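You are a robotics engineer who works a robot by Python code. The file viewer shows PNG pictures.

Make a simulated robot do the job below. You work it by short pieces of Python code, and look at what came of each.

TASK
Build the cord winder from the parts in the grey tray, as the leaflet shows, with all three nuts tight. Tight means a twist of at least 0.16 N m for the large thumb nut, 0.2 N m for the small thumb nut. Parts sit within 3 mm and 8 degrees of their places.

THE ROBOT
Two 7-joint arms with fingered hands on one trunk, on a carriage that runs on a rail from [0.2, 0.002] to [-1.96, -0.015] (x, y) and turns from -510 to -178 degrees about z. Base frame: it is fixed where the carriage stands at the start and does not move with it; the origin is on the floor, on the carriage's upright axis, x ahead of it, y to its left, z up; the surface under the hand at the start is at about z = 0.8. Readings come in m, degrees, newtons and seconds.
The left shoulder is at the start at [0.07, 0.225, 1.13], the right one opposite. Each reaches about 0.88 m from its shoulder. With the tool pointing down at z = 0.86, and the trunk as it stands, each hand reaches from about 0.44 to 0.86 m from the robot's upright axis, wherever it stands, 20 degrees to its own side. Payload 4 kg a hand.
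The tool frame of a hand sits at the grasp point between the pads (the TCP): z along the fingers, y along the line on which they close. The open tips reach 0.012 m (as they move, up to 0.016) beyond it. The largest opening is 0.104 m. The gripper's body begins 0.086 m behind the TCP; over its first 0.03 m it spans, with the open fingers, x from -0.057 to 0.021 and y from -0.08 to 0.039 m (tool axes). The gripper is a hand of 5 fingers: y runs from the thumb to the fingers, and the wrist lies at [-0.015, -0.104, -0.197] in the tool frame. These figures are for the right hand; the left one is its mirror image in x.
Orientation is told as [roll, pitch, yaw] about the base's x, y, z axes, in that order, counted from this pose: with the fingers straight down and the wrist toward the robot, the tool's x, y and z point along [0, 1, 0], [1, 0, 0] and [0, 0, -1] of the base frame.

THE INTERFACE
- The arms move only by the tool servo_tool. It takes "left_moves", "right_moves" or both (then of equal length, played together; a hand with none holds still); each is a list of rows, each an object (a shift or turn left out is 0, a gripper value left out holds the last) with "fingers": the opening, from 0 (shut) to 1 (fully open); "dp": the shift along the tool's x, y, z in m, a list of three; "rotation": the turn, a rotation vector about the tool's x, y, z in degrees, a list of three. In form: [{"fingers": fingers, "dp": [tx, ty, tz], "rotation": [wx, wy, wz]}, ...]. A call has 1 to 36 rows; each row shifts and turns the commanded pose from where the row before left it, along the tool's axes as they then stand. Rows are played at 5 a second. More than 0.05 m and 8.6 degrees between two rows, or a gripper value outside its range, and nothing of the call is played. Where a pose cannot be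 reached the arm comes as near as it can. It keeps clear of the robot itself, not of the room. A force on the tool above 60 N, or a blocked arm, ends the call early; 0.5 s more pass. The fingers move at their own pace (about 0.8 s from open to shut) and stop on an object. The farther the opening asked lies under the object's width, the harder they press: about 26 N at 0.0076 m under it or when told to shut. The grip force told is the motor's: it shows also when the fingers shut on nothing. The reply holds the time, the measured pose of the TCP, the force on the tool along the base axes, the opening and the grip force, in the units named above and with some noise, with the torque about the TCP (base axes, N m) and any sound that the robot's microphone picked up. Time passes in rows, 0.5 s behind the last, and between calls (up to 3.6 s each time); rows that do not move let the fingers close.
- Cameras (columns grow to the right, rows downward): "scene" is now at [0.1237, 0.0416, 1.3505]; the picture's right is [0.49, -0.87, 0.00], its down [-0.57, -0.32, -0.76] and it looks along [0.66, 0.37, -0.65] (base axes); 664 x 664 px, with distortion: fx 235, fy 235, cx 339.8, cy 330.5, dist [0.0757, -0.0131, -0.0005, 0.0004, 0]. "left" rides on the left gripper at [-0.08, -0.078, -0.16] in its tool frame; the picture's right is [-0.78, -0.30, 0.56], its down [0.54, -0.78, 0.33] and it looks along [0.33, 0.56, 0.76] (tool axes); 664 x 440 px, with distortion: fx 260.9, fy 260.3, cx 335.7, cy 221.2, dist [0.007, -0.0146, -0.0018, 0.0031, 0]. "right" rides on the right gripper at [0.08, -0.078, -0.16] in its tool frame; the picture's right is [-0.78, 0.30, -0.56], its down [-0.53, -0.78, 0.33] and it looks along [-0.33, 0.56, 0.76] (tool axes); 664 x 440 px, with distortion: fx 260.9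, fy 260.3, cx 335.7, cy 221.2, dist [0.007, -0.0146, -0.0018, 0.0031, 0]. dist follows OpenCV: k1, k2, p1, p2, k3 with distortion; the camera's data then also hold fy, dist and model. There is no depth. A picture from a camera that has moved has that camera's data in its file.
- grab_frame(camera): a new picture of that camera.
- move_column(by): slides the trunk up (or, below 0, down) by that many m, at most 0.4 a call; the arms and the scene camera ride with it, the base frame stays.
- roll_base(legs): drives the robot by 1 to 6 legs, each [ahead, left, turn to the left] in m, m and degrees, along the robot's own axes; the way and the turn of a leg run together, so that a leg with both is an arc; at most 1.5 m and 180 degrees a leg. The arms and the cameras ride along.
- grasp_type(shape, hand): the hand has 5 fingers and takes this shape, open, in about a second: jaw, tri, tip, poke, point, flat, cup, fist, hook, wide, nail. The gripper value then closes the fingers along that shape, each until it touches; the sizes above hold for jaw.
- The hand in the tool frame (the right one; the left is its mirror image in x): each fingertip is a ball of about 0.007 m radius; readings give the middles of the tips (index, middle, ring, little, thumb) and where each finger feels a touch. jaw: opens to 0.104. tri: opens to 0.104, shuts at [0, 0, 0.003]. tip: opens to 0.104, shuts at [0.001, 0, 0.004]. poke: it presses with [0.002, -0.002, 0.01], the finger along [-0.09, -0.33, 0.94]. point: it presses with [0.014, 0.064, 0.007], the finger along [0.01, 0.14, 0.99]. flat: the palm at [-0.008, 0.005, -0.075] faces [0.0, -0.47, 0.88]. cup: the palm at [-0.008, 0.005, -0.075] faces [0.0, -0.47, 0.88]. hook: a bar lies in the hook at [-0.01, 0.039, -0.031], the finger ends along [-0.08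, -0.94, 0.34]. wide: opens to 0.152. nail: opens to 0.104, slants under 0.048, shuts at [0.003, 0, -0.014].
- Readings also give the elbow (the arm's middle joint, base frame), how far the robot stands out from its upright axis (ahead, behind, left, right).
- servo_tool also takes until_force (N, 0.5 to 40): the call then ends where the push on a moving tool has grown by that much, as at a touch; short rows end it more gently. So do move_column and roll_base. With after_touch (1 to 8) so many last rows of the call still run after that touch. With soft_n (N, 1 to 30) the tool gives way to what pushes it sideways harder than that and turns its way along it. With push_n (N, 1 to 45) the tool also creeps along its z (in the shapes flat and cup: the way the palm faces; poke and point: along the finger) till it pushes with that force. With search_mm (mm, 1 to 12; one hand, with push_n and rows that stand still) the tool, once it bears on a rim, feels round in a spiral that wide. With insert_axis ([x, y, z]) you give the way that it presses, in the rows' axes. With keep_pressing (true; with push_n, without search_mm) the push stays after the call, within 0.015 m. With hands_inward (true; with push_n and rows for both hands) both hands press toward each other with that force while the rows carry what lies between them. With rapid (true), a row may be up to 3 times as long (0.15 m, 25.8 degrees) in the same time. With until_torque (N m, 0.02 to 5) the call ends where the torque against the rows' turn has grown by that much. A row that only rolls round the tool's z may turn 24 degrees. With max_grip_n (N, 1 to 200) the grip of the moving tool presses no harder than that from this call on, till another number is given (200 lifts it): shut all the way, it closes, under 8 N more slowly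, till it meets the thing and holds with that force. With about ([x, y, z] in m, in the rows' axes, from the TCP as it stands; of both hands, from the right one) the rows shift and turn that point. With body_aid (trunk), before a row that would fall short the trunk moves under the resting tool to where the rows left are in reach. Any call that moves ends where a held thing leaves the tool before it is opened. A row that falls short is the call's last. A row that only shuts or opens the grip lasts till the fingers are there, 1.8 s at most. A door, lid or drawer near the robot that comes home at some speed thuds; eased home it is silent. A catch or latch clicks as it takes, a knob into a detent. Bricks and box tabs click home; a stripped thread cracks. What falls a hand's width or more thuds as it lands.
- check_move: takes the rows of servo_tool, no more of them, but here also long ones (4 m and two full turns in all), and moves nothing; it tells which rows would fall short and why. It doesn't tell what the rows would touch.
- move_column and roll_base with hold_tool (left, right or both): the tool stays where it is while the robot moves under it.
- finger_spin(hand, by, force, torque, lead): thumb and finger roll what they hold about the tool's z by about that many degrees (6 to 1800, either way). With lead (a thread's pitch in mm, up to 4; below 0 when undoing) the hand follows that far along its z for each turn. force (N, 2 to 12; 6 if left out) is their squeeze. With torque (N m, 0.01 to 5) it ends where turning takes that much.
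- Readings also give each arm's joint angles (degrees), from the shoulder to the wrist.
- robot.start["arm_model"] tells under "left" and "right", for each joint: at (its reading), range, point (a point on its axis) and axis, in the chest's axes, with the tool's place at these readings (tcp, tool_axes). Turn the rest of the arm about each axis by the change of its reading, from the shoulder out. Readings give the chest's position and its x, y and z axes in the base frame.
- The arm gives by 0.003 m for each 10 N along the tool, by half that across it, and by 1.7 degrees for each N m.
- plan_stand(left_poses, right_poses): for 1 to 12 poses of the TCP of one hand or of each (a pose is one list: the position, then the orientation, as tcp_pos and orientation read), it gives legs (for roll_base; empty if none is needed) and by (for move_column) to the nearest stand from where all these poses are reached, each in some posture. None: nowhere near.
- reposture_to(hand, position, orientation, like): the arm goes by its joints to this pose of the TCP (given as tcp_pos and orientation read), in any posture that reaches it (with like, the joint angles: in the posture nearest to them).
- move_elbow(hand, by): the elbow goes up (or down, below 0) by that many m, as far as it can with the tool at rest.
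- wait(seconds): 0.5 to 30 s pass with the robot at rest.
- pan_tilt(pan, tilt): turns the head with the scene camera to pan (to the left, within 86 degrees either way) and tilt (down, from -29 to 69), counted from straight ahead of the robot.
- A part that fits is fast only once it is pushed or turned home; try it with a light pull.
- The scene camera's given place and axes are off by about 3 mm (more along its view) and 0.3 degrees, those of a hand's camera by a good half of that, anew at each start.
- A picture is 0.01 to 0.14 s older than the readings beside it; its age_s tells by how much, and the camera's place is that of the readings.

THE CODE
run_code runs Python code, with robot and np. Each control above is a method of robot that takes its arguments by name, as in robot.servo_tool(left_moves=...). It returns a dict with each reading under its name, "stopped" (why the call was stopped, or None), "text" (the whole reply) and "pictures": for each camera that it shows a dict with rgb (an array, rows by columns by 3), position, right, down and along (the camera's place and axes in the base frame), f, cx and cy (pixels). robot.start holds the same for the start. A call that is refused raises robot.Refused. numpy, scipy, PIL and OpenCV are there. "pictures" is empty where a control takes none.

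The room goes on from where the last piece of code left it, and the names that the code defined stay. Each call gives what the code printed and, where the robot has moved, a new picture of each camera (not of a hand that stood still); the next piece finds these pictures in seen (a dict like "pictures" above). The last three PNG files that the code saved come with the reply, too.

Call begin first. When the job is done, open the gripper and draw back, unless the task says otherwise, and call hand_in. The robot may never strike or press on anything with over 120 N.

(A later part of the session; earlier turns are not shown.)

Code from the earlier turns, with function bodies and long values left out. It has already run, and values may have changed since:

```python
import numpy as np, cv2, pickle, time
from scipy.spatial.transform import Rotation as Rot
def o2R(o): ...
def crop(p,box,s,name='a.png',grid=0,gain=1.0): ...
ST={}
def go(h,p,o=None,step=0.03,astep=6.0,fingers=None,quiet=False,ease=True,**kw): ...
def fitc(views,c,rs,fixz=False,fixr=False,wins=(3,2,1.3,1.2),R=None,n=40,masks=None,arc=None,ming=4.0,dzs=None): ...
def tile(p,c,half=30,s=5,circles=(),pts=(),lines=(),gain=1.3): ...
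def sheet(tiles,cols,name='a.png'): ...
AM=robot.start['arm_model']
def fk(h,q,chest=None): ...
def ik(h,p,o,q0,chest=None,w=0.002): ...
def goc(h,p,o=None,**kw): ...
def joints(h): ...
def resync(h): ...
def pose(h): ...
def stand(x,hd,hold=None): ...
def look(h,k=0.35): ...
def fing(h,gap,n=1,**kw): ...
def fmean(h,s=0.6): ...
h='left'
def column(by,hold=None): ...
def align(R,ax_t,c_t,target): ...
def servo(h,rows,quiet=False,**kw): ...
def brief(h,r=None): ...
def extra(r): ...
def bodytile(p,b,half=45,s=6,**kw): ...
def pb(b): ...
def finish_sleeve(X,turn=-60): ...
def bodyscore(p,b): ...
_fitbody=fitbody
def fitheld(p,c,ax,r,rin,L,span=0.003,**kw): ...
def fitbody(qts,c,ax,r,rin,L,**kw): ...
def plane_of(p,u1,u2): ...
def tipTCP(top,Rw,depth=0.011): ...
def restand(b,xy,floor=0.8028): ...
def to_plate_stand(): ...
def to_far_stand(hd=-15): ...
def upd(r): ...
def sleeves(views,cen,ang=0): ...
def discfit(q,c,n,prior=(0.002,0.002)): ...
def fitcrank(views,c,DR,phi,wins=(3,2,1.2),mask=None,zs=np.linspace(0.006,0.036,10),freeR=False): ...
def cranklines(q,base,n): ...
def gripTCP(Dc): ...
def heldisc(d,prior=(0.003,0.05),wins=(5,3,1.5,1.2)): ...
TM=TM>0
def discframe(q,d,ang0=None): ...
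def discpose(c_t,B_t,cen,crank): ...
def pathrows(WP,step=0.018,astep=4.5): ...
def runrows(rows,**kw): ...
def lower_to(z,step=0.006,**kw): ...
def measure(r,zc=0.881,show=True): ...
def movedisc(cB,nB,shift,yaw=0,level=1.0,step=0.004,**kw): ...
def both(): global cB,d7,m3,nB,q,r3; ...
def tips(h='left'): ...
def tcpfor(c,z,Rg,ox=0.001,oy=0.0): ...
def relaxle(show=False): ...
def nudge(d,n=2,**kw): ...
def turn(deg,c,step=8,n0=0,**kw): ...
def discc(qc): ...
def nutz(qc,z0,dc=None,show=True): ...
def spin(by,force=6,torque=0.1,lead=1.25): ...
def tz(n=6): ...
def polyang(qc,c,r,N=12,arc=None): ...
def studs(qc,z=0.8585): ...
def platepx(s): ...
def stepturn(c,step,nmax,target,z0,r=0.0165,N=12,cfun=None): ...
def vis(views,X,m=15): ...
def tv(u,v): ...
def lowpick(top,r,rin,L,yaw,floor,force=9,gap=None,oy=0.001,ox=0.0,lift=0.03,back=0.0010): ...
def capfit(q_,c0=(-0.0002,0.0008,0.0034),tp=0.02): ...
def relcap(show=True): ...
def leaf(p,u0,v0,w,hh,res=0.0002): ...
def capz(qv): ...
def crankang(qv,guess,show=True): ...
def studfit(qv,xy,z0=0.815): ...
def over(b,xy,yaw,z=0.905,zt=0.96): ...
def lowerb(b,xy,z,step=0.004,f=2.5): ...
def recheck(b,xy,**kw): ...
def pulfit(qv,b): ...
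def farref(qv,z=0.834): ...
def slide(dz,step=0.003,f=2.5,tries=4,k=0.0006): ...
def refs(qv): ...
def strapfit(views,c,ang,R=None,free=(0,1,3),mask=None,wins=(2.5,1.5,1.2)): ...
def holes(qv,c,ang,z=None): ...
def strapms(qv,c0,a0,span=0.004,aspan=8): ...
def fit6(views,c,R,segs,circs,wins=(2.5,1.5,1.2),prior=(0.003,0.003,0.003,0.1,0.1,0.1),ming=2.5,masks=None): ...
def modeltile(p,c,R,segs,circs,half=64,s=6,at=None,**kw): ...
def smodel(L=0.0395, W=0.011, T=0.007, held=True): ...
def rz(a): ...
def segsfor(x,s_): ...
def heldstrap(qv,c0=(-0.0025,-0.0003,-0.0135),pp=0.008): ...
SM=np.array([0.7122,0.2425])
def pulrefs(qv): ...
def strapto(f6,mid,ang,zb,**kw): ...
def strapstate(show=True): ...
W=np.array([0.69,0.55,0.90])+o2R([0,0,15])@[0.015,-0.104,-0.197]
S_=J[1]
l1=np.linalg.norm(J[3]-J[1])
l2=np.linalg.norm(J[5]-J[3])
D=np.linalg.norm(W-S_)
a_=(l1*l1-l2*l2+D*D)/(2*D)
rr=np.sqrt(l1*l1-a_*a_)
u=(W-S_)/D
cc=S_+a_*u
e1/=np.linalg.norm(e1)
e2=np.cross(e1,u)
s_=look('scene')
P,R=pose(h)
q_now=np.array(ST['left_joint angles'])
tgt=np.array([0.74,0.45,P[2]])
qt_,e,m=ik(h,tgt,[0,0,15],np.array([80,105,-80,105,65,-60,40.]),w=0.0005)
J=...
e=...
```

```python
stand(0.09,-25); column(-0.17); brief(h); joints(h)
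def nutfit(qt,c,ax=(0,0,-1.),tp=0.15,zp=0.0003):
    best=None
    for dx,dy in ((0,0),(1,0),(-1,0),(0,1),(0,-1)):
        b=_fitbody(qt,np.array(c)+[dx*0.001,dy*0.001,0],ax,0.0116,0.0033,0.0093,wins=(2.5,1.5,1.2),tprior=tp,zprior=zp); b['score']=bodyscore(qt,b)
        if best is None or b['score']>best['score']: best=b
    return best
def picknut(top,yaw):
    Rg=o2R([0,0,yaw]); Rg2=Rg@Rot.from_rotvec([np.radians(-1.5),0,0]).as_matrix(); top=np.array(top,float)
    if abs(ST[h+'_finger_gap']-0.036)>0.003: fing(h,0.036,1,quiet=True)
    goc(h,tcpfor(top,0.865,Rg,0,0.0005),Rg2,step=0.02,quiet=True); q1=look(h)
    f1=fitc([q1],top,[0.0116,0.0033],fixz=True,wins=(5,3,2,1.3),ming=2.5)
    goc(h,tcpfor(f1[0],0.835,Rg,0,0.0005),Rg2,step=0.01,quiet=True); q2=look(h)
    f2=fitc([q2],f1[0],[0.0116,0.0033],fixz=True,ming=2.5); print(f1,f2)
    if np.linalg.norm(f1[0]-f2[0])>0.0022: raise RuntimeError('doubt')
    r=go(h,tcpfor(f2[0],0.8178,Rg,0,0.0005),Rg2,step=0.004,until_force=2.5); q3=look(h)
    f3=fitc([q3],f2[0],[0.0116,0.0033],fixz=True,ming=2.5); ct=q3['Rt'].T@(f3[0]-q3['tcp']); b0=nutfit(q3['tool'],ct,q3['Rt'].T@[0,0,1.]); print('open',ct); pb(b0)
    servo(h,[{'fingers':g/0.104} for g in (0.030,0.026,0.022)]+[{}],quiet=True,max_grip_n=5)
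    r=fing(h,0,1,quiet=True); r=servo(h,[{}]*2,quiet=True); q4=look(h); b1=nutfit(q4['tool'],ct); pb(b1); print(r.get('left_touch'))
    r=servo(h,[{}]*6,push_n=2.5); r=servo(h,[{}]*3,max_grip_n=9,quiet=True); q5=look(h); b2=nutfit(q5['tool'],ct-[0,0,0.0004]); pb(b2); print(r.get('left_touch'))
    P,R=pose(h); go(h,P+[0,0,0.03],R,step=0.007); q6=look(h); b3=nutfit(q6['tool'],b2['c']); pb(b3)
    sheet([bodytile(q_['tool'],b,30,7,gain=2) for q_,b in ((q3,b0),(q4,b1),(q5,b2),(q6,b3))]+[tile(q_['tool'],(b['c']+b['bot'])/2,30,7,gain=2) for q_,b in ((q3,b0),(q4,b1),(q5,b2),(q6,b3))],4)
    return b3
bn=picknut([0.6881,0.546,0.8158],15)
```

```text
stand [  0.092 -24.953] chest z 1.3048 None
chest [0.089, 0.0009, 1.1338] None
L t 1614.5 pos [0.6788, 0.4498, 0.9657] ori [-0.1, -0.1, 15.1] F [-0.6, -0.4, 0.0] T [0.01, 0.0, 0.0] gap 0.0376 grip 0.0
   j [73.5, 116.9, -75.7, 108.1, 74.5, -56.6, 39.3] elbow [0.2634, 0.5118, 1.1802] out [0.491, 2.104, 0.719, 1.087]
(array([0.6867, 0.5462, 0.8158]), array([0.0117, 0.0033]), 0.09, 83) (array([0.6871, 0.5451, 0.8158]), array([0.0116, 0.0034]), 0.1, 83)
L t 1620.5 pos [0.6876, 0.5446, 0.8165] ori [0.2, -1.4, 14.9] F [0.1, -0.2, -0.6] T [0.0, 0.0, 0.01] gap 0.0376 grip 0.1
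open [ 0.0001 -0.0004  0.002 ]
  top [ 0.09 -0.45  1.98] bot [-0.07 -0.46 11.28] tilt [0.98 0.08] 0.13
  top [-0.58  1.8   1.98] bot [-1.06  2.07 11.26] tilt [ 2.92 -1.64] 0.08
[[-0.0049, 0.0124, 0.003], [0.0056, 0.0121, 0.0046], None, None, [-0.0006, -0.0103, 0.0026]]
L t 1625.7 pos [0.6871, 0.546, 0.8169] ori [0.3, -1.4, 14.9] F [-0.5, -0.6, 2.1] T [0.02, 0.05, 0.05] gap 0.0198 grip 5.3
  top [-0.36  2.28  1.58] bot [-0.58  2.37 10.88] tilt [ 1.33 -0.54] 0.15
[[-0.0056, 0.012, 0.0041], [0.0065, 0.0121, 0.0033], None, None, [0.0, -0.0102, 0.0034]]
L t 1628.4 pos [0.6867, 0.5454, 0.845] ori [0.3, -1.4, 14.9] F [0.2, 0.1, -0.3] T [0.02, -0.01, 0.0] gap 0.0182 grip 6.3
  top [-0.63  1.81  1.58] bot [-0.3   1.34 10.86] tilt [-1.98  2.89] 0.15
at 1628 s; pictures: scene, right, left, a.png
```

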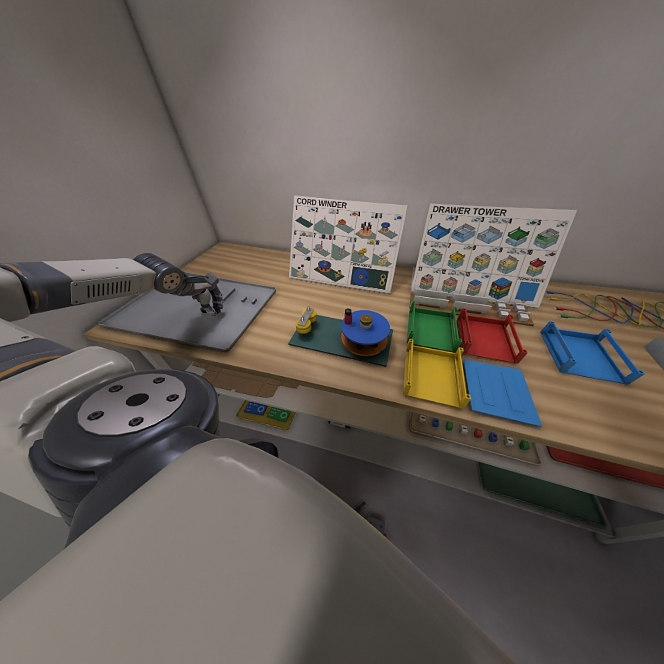

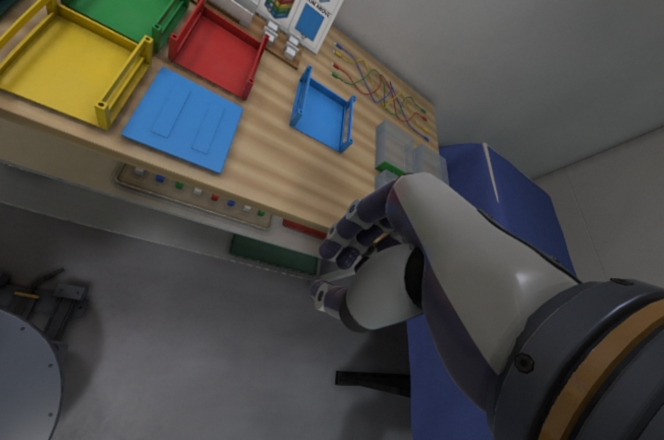

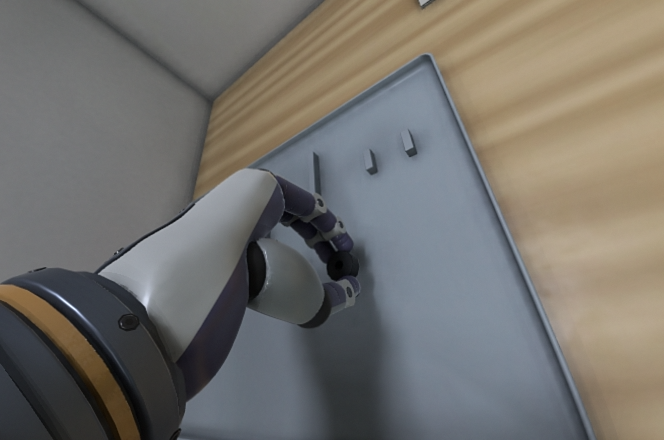

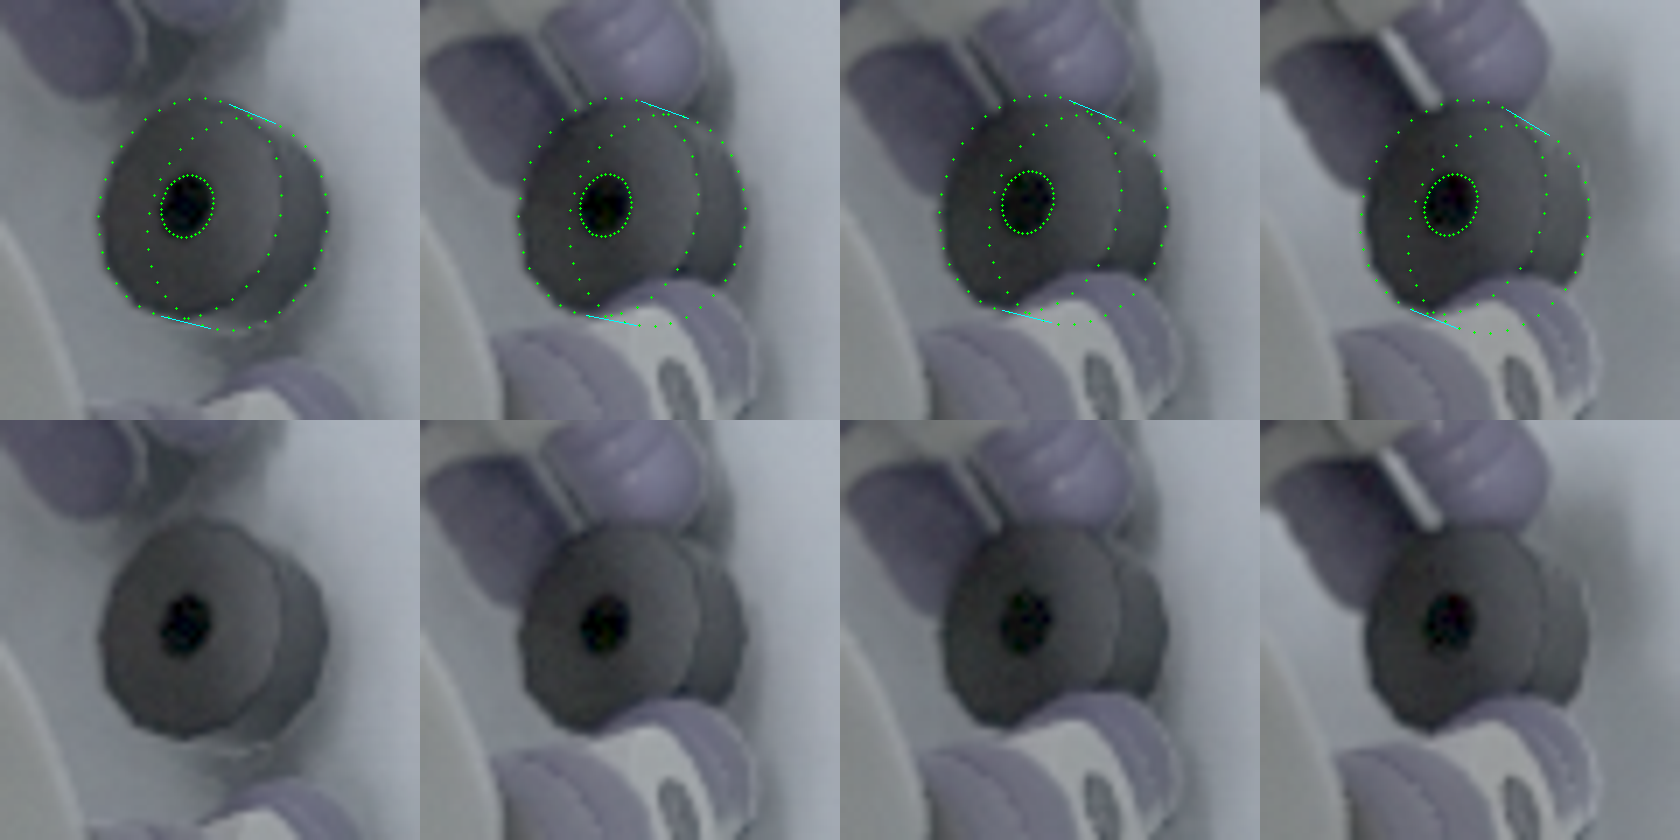

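```python
nax=np.array([0,0.026,-1.]); nax/=np.linalg.norm(nax)
def nutbot(b): return b['c']-nax*0.013
def studrefs(qv,show=None):
    o=[]
    for xy in ([0.7366,0.2418],[0.6876,0.2432]):
        f=fitc([qv],np.r_[xy,0.856],[0.023],fixz=True,fixr=True,wins=(3,2,1.3),n=90,masks=[TM],ming=5); o.append(f)
    print('  pulleys far',o[0][0],o[0][2:],'near',o[1][0],o[1][2:]); return o[0][0],o[1][0]
def nutover(b,xy,yaw,z=0.905):
    Rp=o2R([0,0,yaw]); P,R=pose(h)
    if P[2]<0.92: goc(h,[P[0],P[1],0.93],R,step=0.02,quiet=True)
    Pn,Rn=align(Rp,nax,nutbot(b),np.r_[xy,z]); goc(h,[Pn[0],Pn[1],max(0.93,Pn[2])],Rn,step=0.02,astep=5,quiet=True)
    goc(h,Pn,Rn,step=0.008); joints(h); qv=look(h)
    b2=nutfit(qv['tool'],b['c'],nax,tp=0.03); pb(b2); pf,pn=studrefs(qv)
    tp=fitc([qv],np.r_[xy,0.881],[0.0022],fixz=True,wins=(2,1.3)); print('  tip',tp,'nut bot',qv['tcp']+qv['Rt']@nutbot(b2))
    sheet([bodytile(qv['tool'],b2,45,7,gain=1.8),tile(qv,np.r_[SM,0.865],63,5,circles=[(pf,0.023),(pn,0.023),(tp[0],tp[1][0])])],2)
    return b2,pf,pn,tp[0]
bn2,pf,pn,tp=nutover(bn,[0.7366,0.2418],-55,z=0.915)
```

```text
L t 1635.1 pos [0.7368, 0.2434, 0.929] ori [0.1, -1.8, -55.0] F [-0.5, -0.2, -0.6] T [0.05, 0.0, 0.02] gap 0.0178 grip 5.6
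   j [75.9, 92.5, -78.3, 96.8, 110.1, -53.3, -32.8] elbow [0.3959, 0.4817, 1.1364] out [0.539, 2.104, 0.626, 1.087]
  top [-0.92  2.09  1.56] bot [-1.05  1.66 10.85] tilt [0.82 2.64] 0.15
  pulleys far [0.7359 0.2421 0.856 ] (0.08, 59) near [0.6872 0.2435 0.856 ] (0.08, 70)
  tip (array([0.7356, 0.2415, 0.881 ]), array([0.0024]), 0.15, 40) nut bot [0.7367 0.2411 0.9155]
at 1635 s; pictures: scene, left, a.png
```

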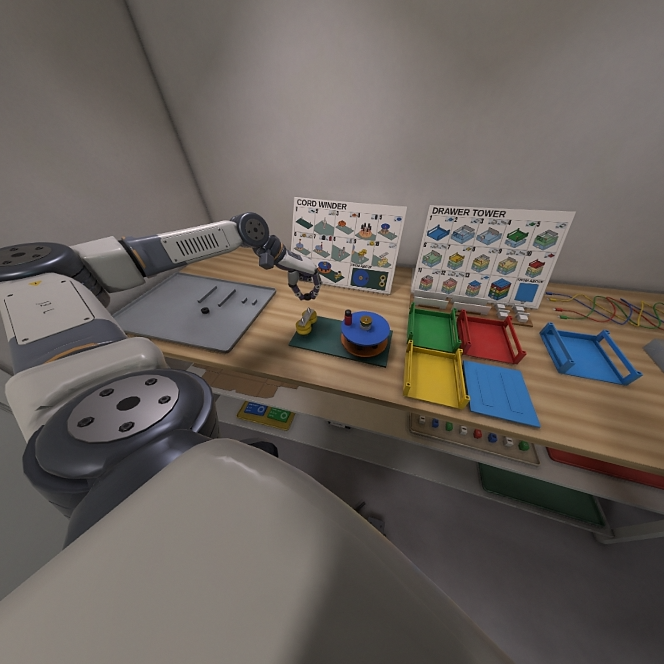

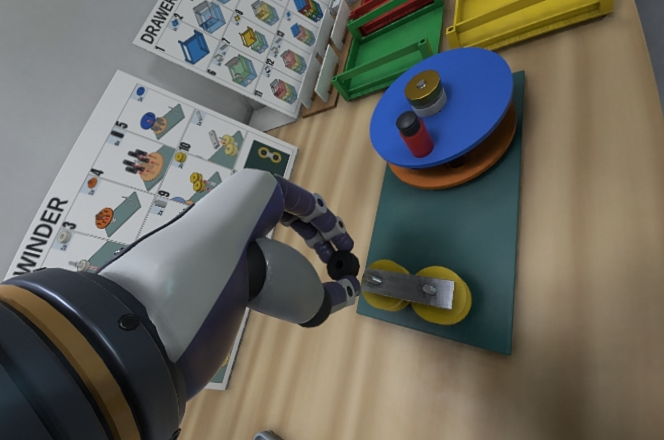

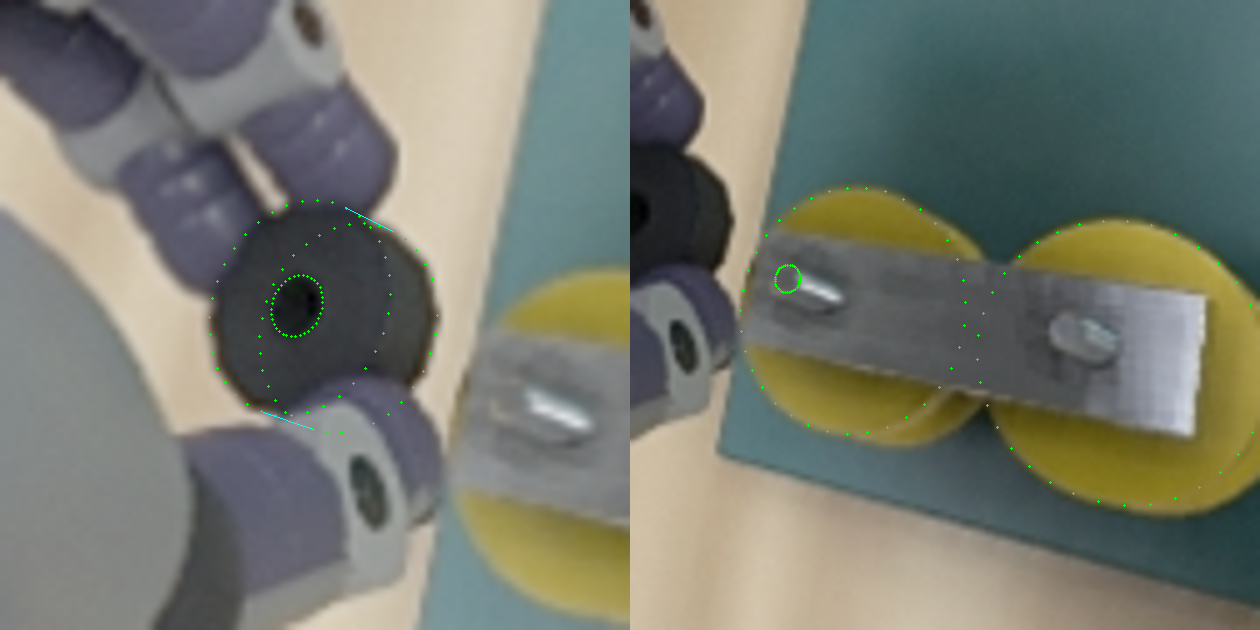

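```python
def nutstate(b,which,show=True):
    qv=look(h); b2=nutfit(qv['tool'],b['c'],nax,tp=0.03); pb(b2); pf,pn=studrefs(qv)
    ref=(pn+[0.0489,-0.0014,0]) if which=='far' else pn
    nb=qv['tcp']+qv['Rt']@nutbot(b2); print('  nut bot',nb,'off',((nb-ref)[:2]*1000).round(2))
    if show: sheet([bodytile(qv['tool'],b2,45,7,gain=1.8),tile(qv,np.r_[SM,0.865],63,5,circles=[(pf,0.023),(pn,0.023)])],2)
    return b2,(nb-ref)[:2],nb
Pn,Rn=align(pose(h)[1],nax,nutbot(bn2),np.r_[pf[:2],0.8875]); go(h,Pn,Rn,step=0.006,until_force=2)
bn3,off,nb=nutstate(bn2,'far')
P,R=pose(h); go(h,P-np.r_[off,0.003],R,step=0.002,until_force=2); bn3,off,nb=nutstate(bn3,'far')
P,R=pose(h); r=go(h,P-np.r_[off*0.7,0.002],R,step=0.002,until_force=2)
if not r['stopped']: P,R=pose(h); r=go(h,P-[0,0,0.016],R,step=0.0015,until_force=2,ease=False)
print(fmean(h)); bn4,off,nb=nutstate(bn3,'far')
```

```text
L t 1637.0 pos [0.7359, 0.2453, 0.9031] ori [0.1, -1.7, -55.1] F [0.3, 0.0, -0.6] T [-0.05, 0.01, 0.01] gap 0.0178 grip 6.0
  top [-0.86  2.12  1.59] bot [-0.99  1.73 10.88] tilt [0.84 2.44] 0.12
  pulleys far [0.7359 0.2412 0.856 ] (0.12, 43) near [0.6873 0.2427 0.856 ] (0.07, 74)
  nut bot [0.7362 0.2423 0.8881] off [0.07 0.98]
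L t 1638.3 pos [0.7363, 0.2443, 0.9003] ori [0.0, -1.7, -55.1] F [0.3, -0.4, 0.1] T [-0.02, 0.0, 0.01] gap 0.0178 grip 6.2
  top [-0.89  2.15  1.59] bot [-0.98  1.71 10.88] tilt [0.53 2.7 ] 0.11
  pulleys far [0.736  0.2413 0.856 ] (0.13, 39) near [0.6871 0.2429 0.856 ] (0.06, 72)
  nut bot [0.7362 0.2414 0.8854] off [ 0.2  -0.11]
L t 1639.6 pos [0.7363, 0.2435, 0.8969] ori [0.0, -1.7, -55.1] F [0.4, 0.1, -0.1] T [-0.02, 0.0, 0.01] gap 0.0178 grip 5.9
L t 1642.4 pos [0.7363, 0.2438, 0.8847] ori [0.1, -1.7, -55.1] F [-0.9, 0.7, 1.4] T [-0.01, 0.0, -0.02] gap 0.0172 grip 7.6
  > stopped in row 11 (left hand): FORCE
[-0.6   0.12  1.35]
  top [-0.61  2.2   1.6 ] bot [-0.63  1.74 10.89] tilt [0.12 2.81] 0.1
  pulleys far [0.7361 0.2415 0.856 ] (0.11, 25) near [0.6873 0.2431 0.856 ] (0.08, 72)
  nut bot [0.7364 0.2413 0.87  ] off [ 0.24 -0.41]
at 1643 s; pictures: scene, left, a.png
```

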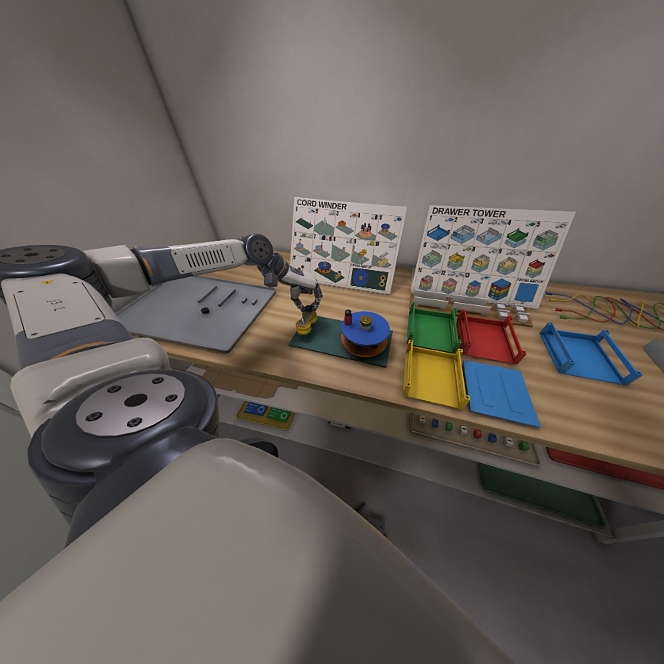

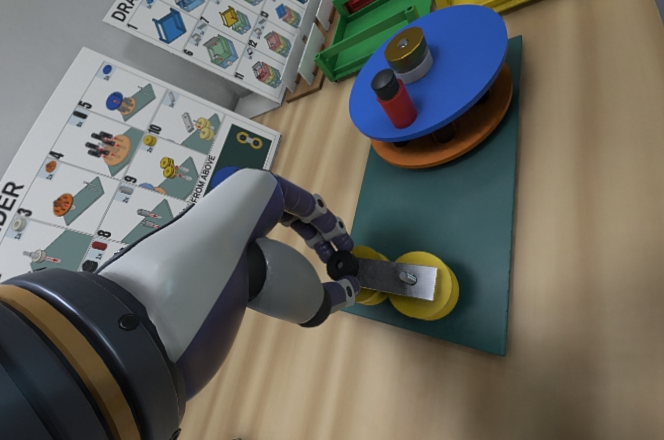

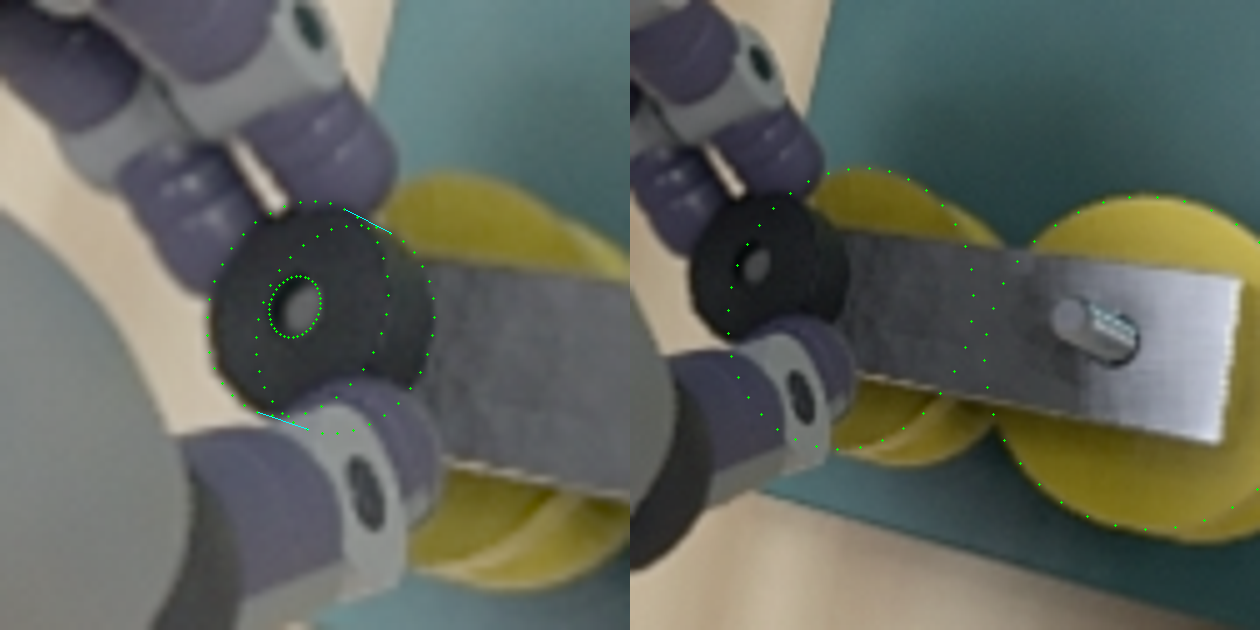

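```python
P,R=pose(h); Rv=o2R([0,0,-55]); 
def turnabout(cB,deg,**kw):
    P,R=pose(h); ab=R.T@(cB-P); n=int(np.ceil(abs(deg)/7)); axz=R.T@[0,0,-1.]
    return servo(h,[{'rotation':[float(x) for x in axz*deg/n]}]*n+[{}]*2,about=[float(x) for x in ab],**kw)
r=turnabout(P+R@bn4['c'],70,push_n=2.5); joints(h)
servo(h,[{'fingers':g/0.104} for g in (0.023,0.029,0.036)]+[{}],quiet=True)
P,R=pose(h); go(h,P+[0,0,0.02],R,step=0.005,quiet=True); go(h,P+[0,0,0.055],R,step=0.012,quiet=True)
goc(h,[0.73,0.27,0.94],[0,0,-50],quiet=True); fv=look(h)
sheet([tile(fv,np.r_[SM,0.87],55,8,gain=1.6)],1,'b.png')
goc(h,[0.71,0.58,0.93],[0,0,15],quiet=True); joints(h)
bn=picknut([0.7085,0.6142,0.8158],15)
```

```text
L t 1645.7 pos [0.7386, 0.2433, 0.8833] ori [0.2, -1.9, -125.0] F [-0.3, 1.9, 2.3] T [-0.03, 0.0, 0.02] gap 0.0191 grip 8.8
   j [73.7, 68.9, -75.9, 61.3, 122.6, -98.1, -106.8] elbow [0.5028, 0.3985, 1.0998] out [0.565, 2.104, 0.654, 1.087]
   j [66.0, 112.1, -79.9, 80.4, 93.5, -43.0, 11.8] elbow [0.2939, 0.511, 1.1845] out [0.491, 2.104, 0.849, 1.087]
(array([0.7087, 0.6148, 0.8158]), array([0.0117, 0.0033]), 0.08, 83) (array([0.7073, 0.6146, 0.8158]), array([0.0117, 0.0034]), 0.09, 83)
L t 1663.8 pos [0.7068, 0.6144, 0.8165] ori [0.1, -1.5, 15.1] F [-0.4, 1.0, 0.5] T [0.0, 0.01, -0.01] gap 0.0355 grip 0.0
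open [-0.0013  0.0008  0.0013]
  top [-1.37  0.87  1.27] bot [-1.44  0.68 10.57] tilt [0.47 1.14] 0.12
  top [-1.41  1.89  1.27] bot [-1.77  2.35 10.55] tilt [ 2.26 -2.81] 0.14
[[-0.005, 0.0126, 0.0048], [0.0053, 0.0119, 0.0042], None, None, [0.0, -0.0098, 0.0031]]
L t 1669.2 pos [0.7064, 0.6144, 0.8162] ori [0.1, -1.5, 15.1] F [0.3, -0.4, 2.2] T [0.02, -0.02, -0.01] gap 0.0175 grip 4.1
  top [-1.3   2.35  0.87] bot [-1.53  2.59 10.16] tilt [ 1.4  -1.52] 0.11
[[-0.0053, 0.012, 0.0038], [0.005, 0.0125, 0.0037], None, None, [0.0001, -0.009, 0.0034]]
L t 1672.2 pos [0.7081, 0.6157, 0.8439] ori [0.3, -1.3, 15.0] F [0.1, -0.1, 0.6] T [0.02, 0.01, -0.01] gap 0.016 grip 5.8
  top [-1.84  2.37  0.87] bot [-1.05  1.57 10.1 ] tilt [-4.89  4.97] 0.13
at 1672 s; pictures: scene, left, b.png, a.png
```

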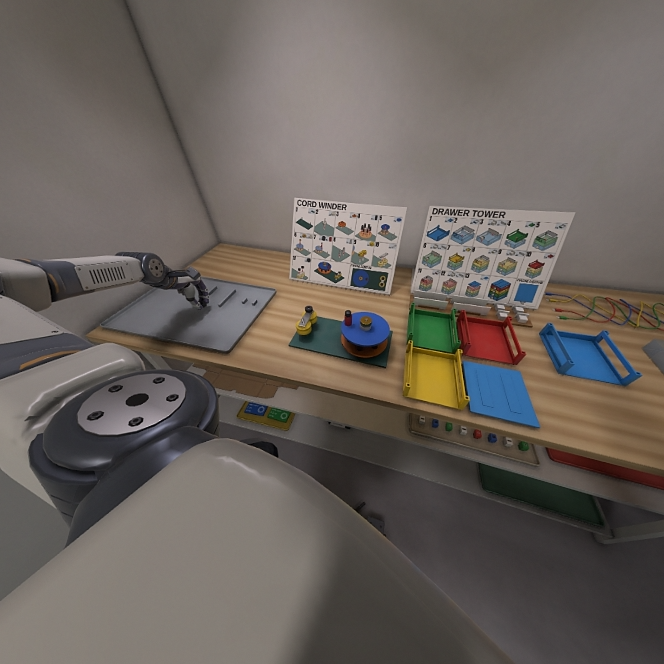

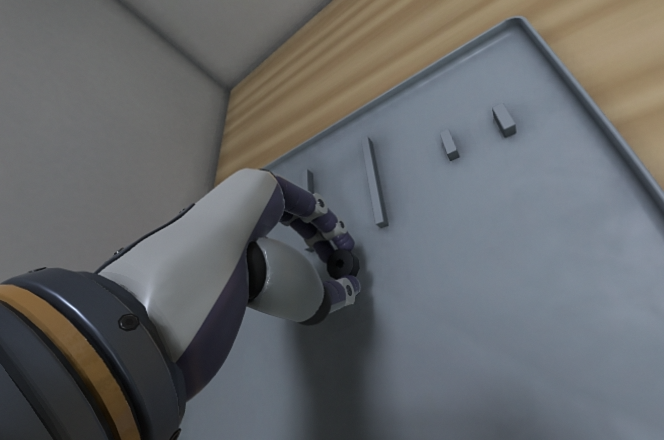

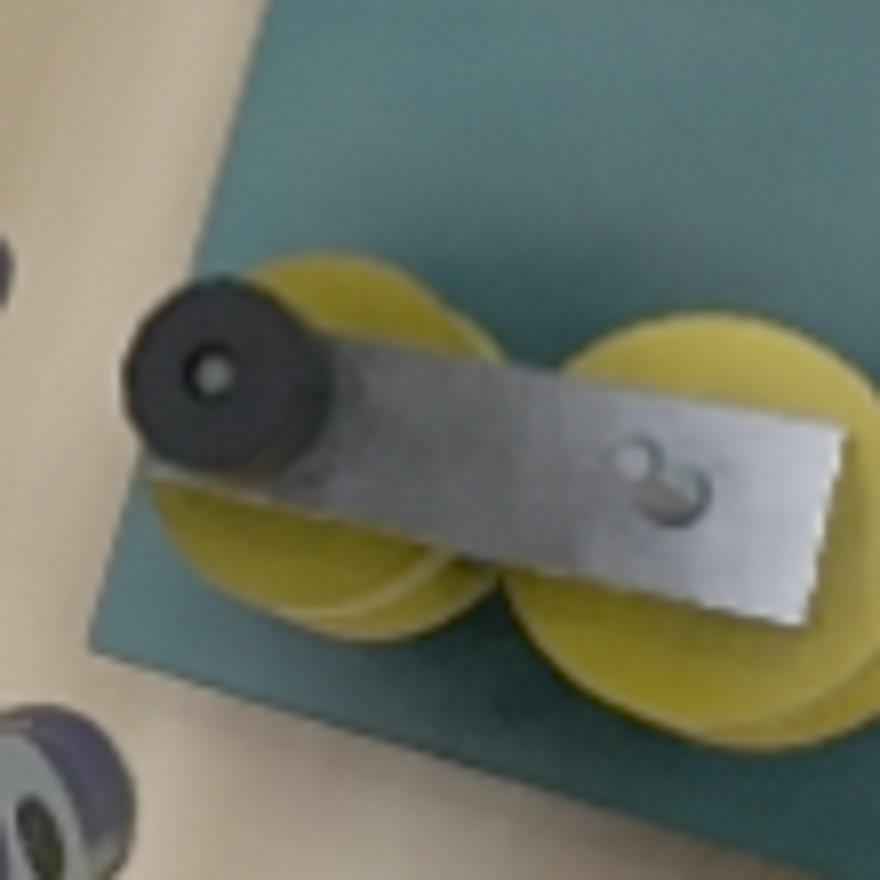

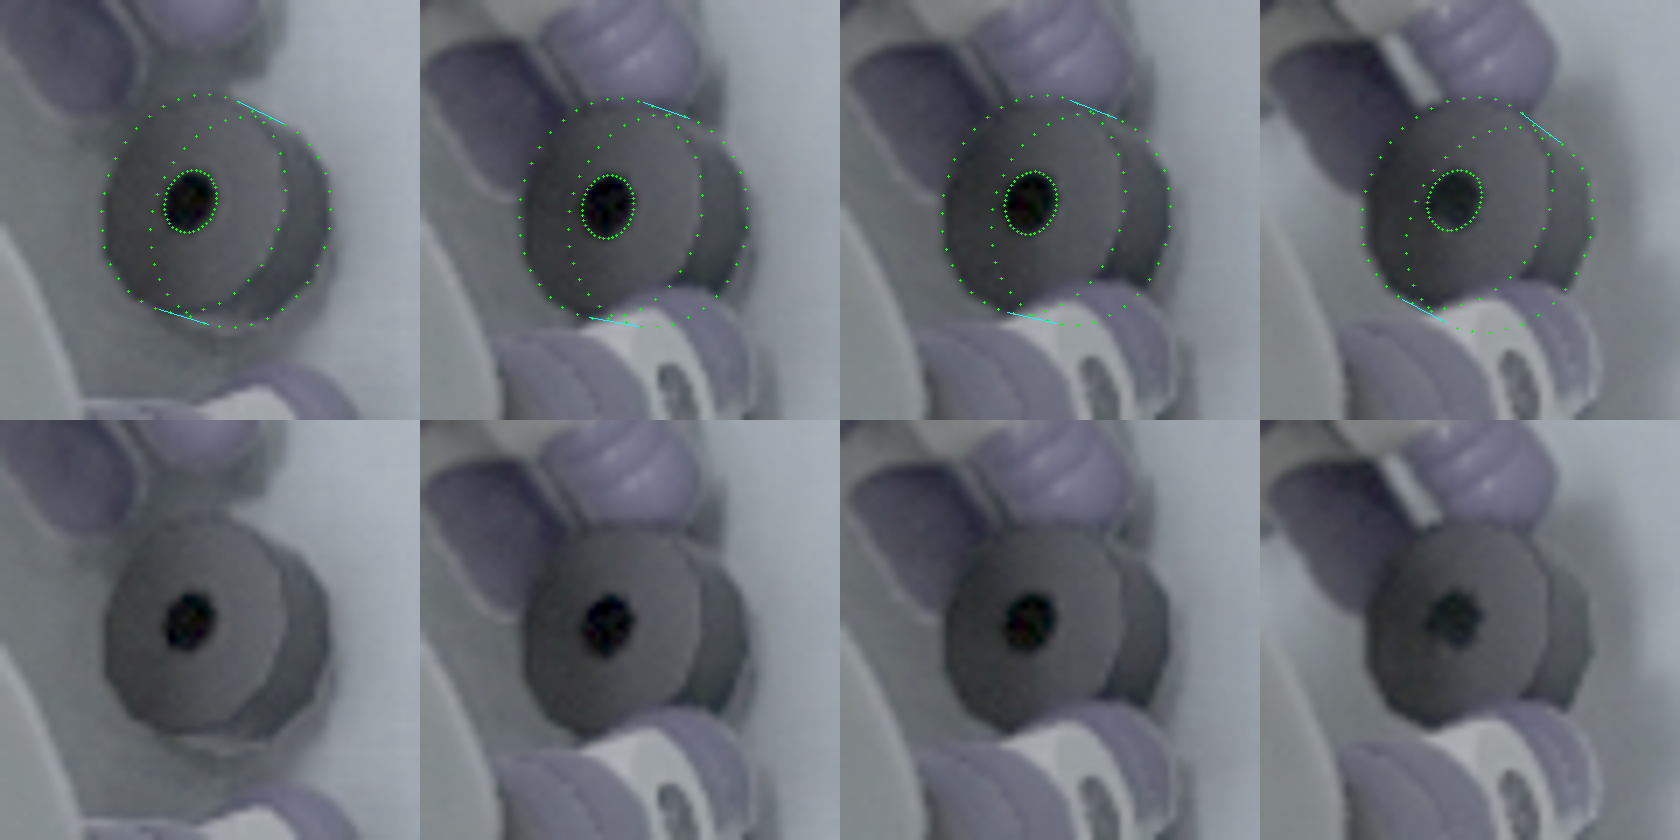

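```python
import inspect
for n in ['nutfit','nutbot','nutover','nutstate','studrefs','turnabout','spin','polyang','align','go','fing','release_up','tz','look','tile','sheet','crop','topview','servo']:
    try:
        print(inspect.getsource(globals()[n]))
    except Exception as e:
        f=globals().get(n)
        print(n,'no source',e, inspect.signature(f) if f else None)
print(bn, nax)
print(pose(h))
```

```text
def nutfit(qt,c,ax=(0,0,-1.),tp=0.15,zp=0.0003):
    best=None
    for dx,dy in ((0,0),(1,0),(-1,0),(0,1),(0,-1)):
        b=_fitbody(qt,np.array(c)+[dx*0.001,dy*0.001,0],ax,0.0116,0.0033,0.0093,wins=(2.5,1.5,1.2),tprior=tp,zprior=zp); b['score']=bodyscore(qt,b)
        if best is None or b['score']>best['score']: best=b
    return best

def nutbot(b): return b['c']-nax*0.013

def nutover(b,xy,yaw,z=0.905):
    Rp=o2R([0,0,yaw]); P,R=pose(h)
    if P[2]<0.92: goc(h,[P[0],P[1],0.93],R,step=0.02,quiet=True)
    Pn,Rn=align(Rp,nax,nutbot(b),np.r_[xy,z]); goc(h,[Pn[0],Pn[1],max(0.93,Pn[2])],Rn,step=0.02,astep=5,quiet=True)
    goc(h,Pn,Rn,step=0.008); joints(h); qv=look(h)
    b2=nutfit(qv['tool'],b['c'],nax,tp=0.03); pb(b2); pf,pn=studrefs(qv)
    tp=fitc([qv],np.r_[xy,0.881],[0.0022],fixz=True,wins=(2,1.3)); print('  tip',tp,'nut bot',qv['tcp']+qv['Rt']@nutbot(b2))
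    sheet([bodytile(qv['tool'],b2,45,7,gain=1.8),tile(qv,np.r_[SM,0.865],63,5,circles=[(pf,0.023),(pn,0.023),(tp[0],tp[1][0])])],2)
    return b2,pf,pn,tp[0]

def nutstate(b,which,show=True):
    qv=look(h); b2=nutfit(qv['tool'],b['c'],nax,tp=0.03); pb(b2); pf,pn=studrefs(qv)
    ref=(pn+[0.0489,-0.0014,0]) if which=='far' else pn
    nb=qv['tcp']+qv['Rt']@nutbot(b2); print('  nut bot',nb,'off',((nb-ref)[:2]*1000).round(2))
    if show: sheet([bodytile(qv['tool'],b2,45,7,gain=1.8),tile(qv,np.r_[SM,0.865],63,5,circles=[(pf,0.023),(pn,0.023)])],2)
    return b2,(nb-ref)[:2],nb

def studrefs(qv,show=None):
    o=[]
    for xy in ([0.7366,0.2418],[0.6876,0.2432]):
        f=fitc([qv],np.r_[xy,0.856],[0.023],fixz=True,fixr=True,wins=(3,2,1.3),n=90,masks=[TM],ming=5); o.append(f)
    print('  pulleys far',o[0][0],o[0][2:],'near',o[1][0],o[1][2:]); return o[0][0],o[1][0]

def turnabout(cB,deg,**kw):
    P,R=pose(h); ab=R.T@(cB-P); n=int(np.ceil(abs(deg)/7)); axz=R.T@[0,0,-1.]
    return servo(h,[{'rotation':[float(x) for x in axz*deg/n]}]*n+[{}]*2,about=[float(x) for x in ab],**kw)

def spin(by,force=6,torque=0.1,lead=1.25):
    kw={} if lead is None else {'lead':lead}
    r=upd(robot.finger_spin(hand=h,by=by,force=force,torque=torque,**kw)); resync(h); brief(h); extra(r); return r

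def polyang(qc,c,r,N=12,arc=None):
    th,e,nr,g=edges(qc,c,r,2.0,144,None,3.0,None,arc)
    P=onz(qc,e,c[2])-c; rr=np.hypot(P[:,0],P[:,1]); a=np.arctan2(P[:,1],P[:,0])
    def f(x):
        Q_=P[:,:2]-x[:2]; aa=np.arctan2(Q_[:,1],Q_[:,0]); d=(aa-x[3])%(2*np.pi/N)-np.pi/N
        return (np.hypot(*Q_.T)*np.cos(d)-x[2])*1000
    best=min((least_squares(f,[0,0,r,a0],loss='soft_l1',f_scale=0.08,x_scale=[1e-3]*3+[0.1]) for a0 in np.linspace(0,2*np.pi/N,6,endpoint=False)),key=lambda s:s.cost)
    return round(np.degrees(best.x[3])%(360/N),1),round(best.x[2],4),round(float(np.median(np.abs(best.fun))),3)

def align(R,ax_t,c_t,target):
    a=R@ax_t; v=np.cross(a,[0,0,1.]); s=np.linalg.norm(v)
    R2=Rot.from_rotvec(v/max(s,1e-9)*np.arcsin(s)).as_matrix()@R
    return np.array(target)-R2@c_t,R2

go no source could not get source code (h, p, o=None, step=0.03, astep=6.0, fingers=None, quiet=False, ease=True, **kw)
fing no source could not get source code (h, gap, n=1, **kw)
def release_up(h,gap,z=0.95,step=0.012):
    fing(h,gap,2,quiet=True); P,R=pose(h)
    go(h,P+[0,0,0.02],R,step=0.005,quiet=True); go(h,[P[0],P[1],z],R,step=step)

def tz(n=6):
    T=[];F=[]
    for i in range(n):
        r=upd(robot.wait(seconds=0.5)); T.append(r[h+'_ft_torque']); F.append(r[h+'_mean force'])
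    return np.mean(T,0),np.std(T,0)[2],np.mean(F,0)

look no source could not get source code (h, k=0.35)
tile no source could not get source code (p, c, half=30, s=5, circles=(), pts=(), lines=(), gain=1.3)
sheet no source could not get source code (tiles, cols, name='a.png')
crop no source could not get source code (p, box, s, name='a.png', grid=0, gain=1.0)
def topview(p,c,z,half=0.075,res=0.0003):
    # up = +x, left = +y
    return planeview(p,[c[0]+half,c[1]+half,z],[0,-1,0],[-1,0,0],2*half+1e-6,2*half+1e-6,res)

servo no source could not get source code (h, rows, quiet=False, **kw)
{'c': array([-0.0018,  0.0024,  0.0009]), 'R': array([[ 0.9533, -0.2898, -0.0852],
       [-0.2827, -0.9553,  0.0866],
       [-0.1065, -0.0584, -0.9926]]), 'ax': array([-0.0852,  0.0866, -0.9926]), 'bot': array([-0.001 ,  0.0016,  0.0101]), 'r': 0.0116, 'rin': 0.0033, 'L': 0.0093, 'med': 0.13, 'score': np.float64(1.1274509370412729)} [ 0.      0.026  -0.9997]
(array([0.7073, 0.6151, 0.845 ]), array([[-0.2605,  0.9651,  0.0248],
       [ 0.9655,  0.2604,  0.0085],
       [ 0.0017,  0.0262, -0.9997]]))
at 1672 s; pictures: none, as the robot has not moved
```

```python
bn2,pf,pn,tp=nutover(bn,[0.6876,0.2432],-55,z=0.915)
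brief(h)
```

```text
L t 1679.9 pos [0.6881, 0.2467, 0.9296] ori [0.0, -1.6, -54.9] F [-0.5, -0.3, -0.4] T [-0.02, 0.01, 0.02] gap 0.0169 grip 6.1
   j [75.4, 100.1, -79.6, 107.2, 109.4, -50.5, -29.8] elbow [0.3539, 0.4994, 1.1502] out [0.495, 2.104, 0.62, 1.087]
  top [-1.33  2.36  0.87] bot [-1.26  2.25 10.17] tilt [-0.43  0.67] 0.11
  pulleys far [0.7366 0.2418 0.856 ] (0.0, 2) near [0.687  0.2434 0.856 ] (0.09, 68)
  tip (array([0.6868, 0.2424, 0.881 ]), array([0.0021]), 0.14, 39) nut bot [0.6879 0.2431 0.9152]
L t 1679.9 pos [0.6881, 0.2467, 0.9296] ori [0.0, -1.6, -54.9] F [-0.5, -0.3, -0.4] T [-0.02, 0.01, 0.02] gap 0.0169 grip 6.1
at 1680 s; pictures: scene, left, a.png
```

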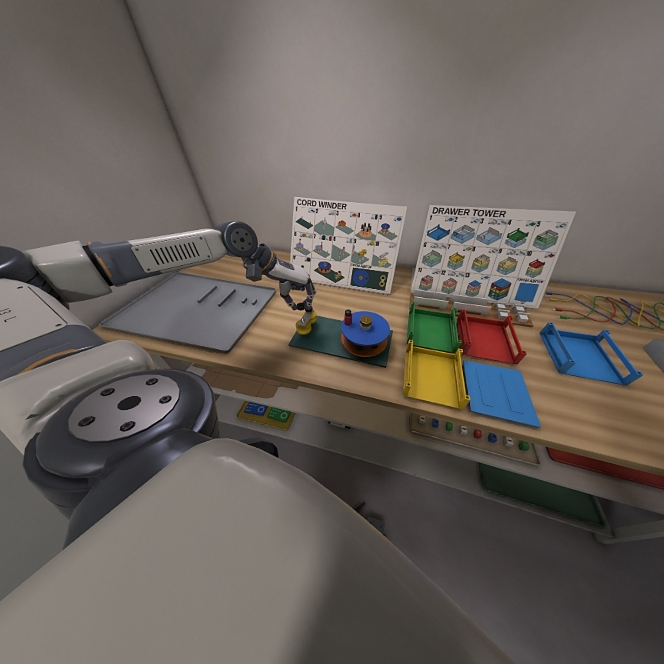

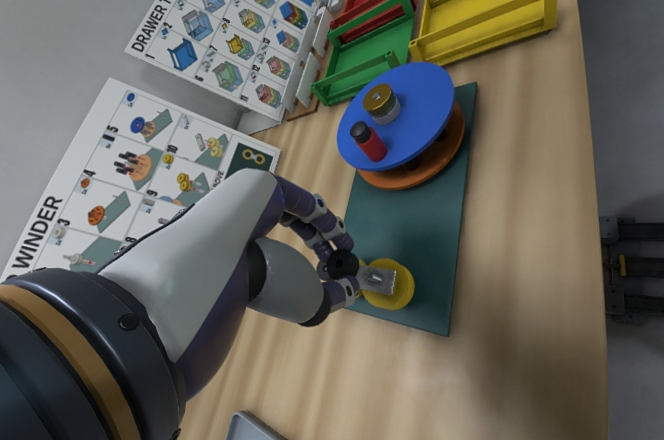

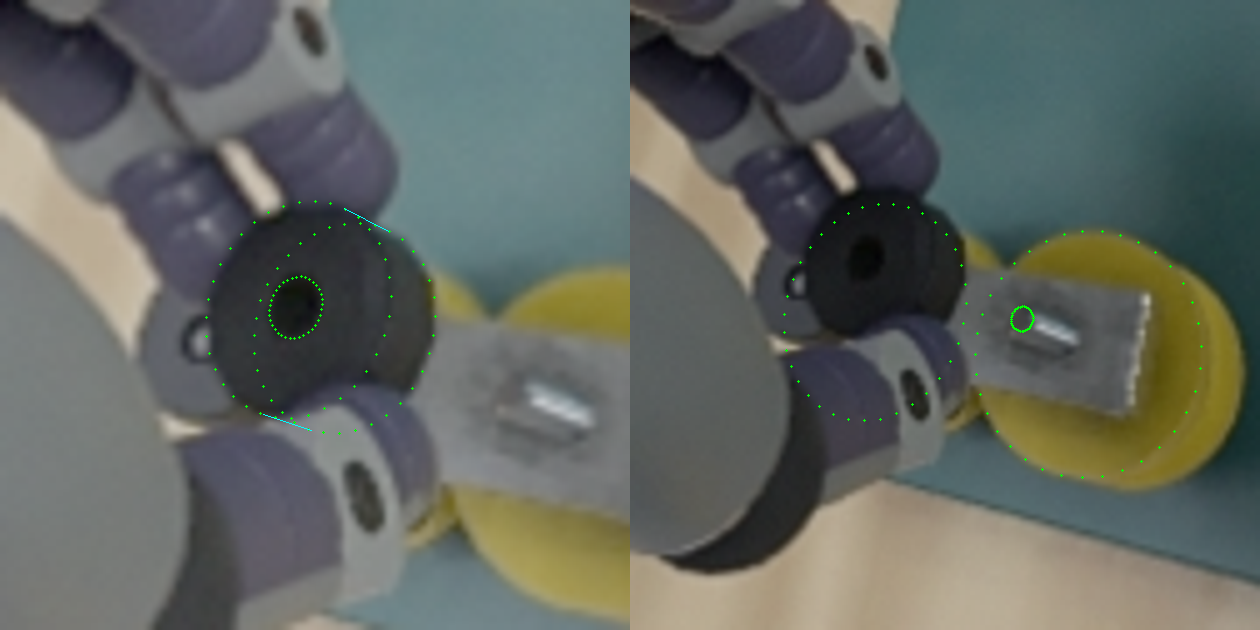

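```python
Pn,Rn=align(pose(h)[1],nax,nutbot(bn2),np.r_[pn[:2],0.8875])
go(h,Pn,Rn,step=0.005,until_force=3)
b3,off,nb=nutstate(bn2,'near')
```

```text
L t 1682.1 pos [0.6857, 0.2459, 0.9006] ori [0.1, -1.7, -54.6] F [-0.1, 0.3, -0.3] T [-0.02, 0.01, -0.01] gap 0.0169 grip 6.5
  top [-1.29  2.37  0.87] bot [-1.24  2.28 10.17] tilt [-0.3   0.55] 0.12
  pulleys far [0.7366 0.2418 0.856 ] (0.0, 2) near [0.6873 0.2429 0.856 ] (0.13, 47)
  nut bot [0.6866 0.2428 0.8876] off [-0.76 -0.06]
at 1682 s; pictures: scene, left, a.png
```

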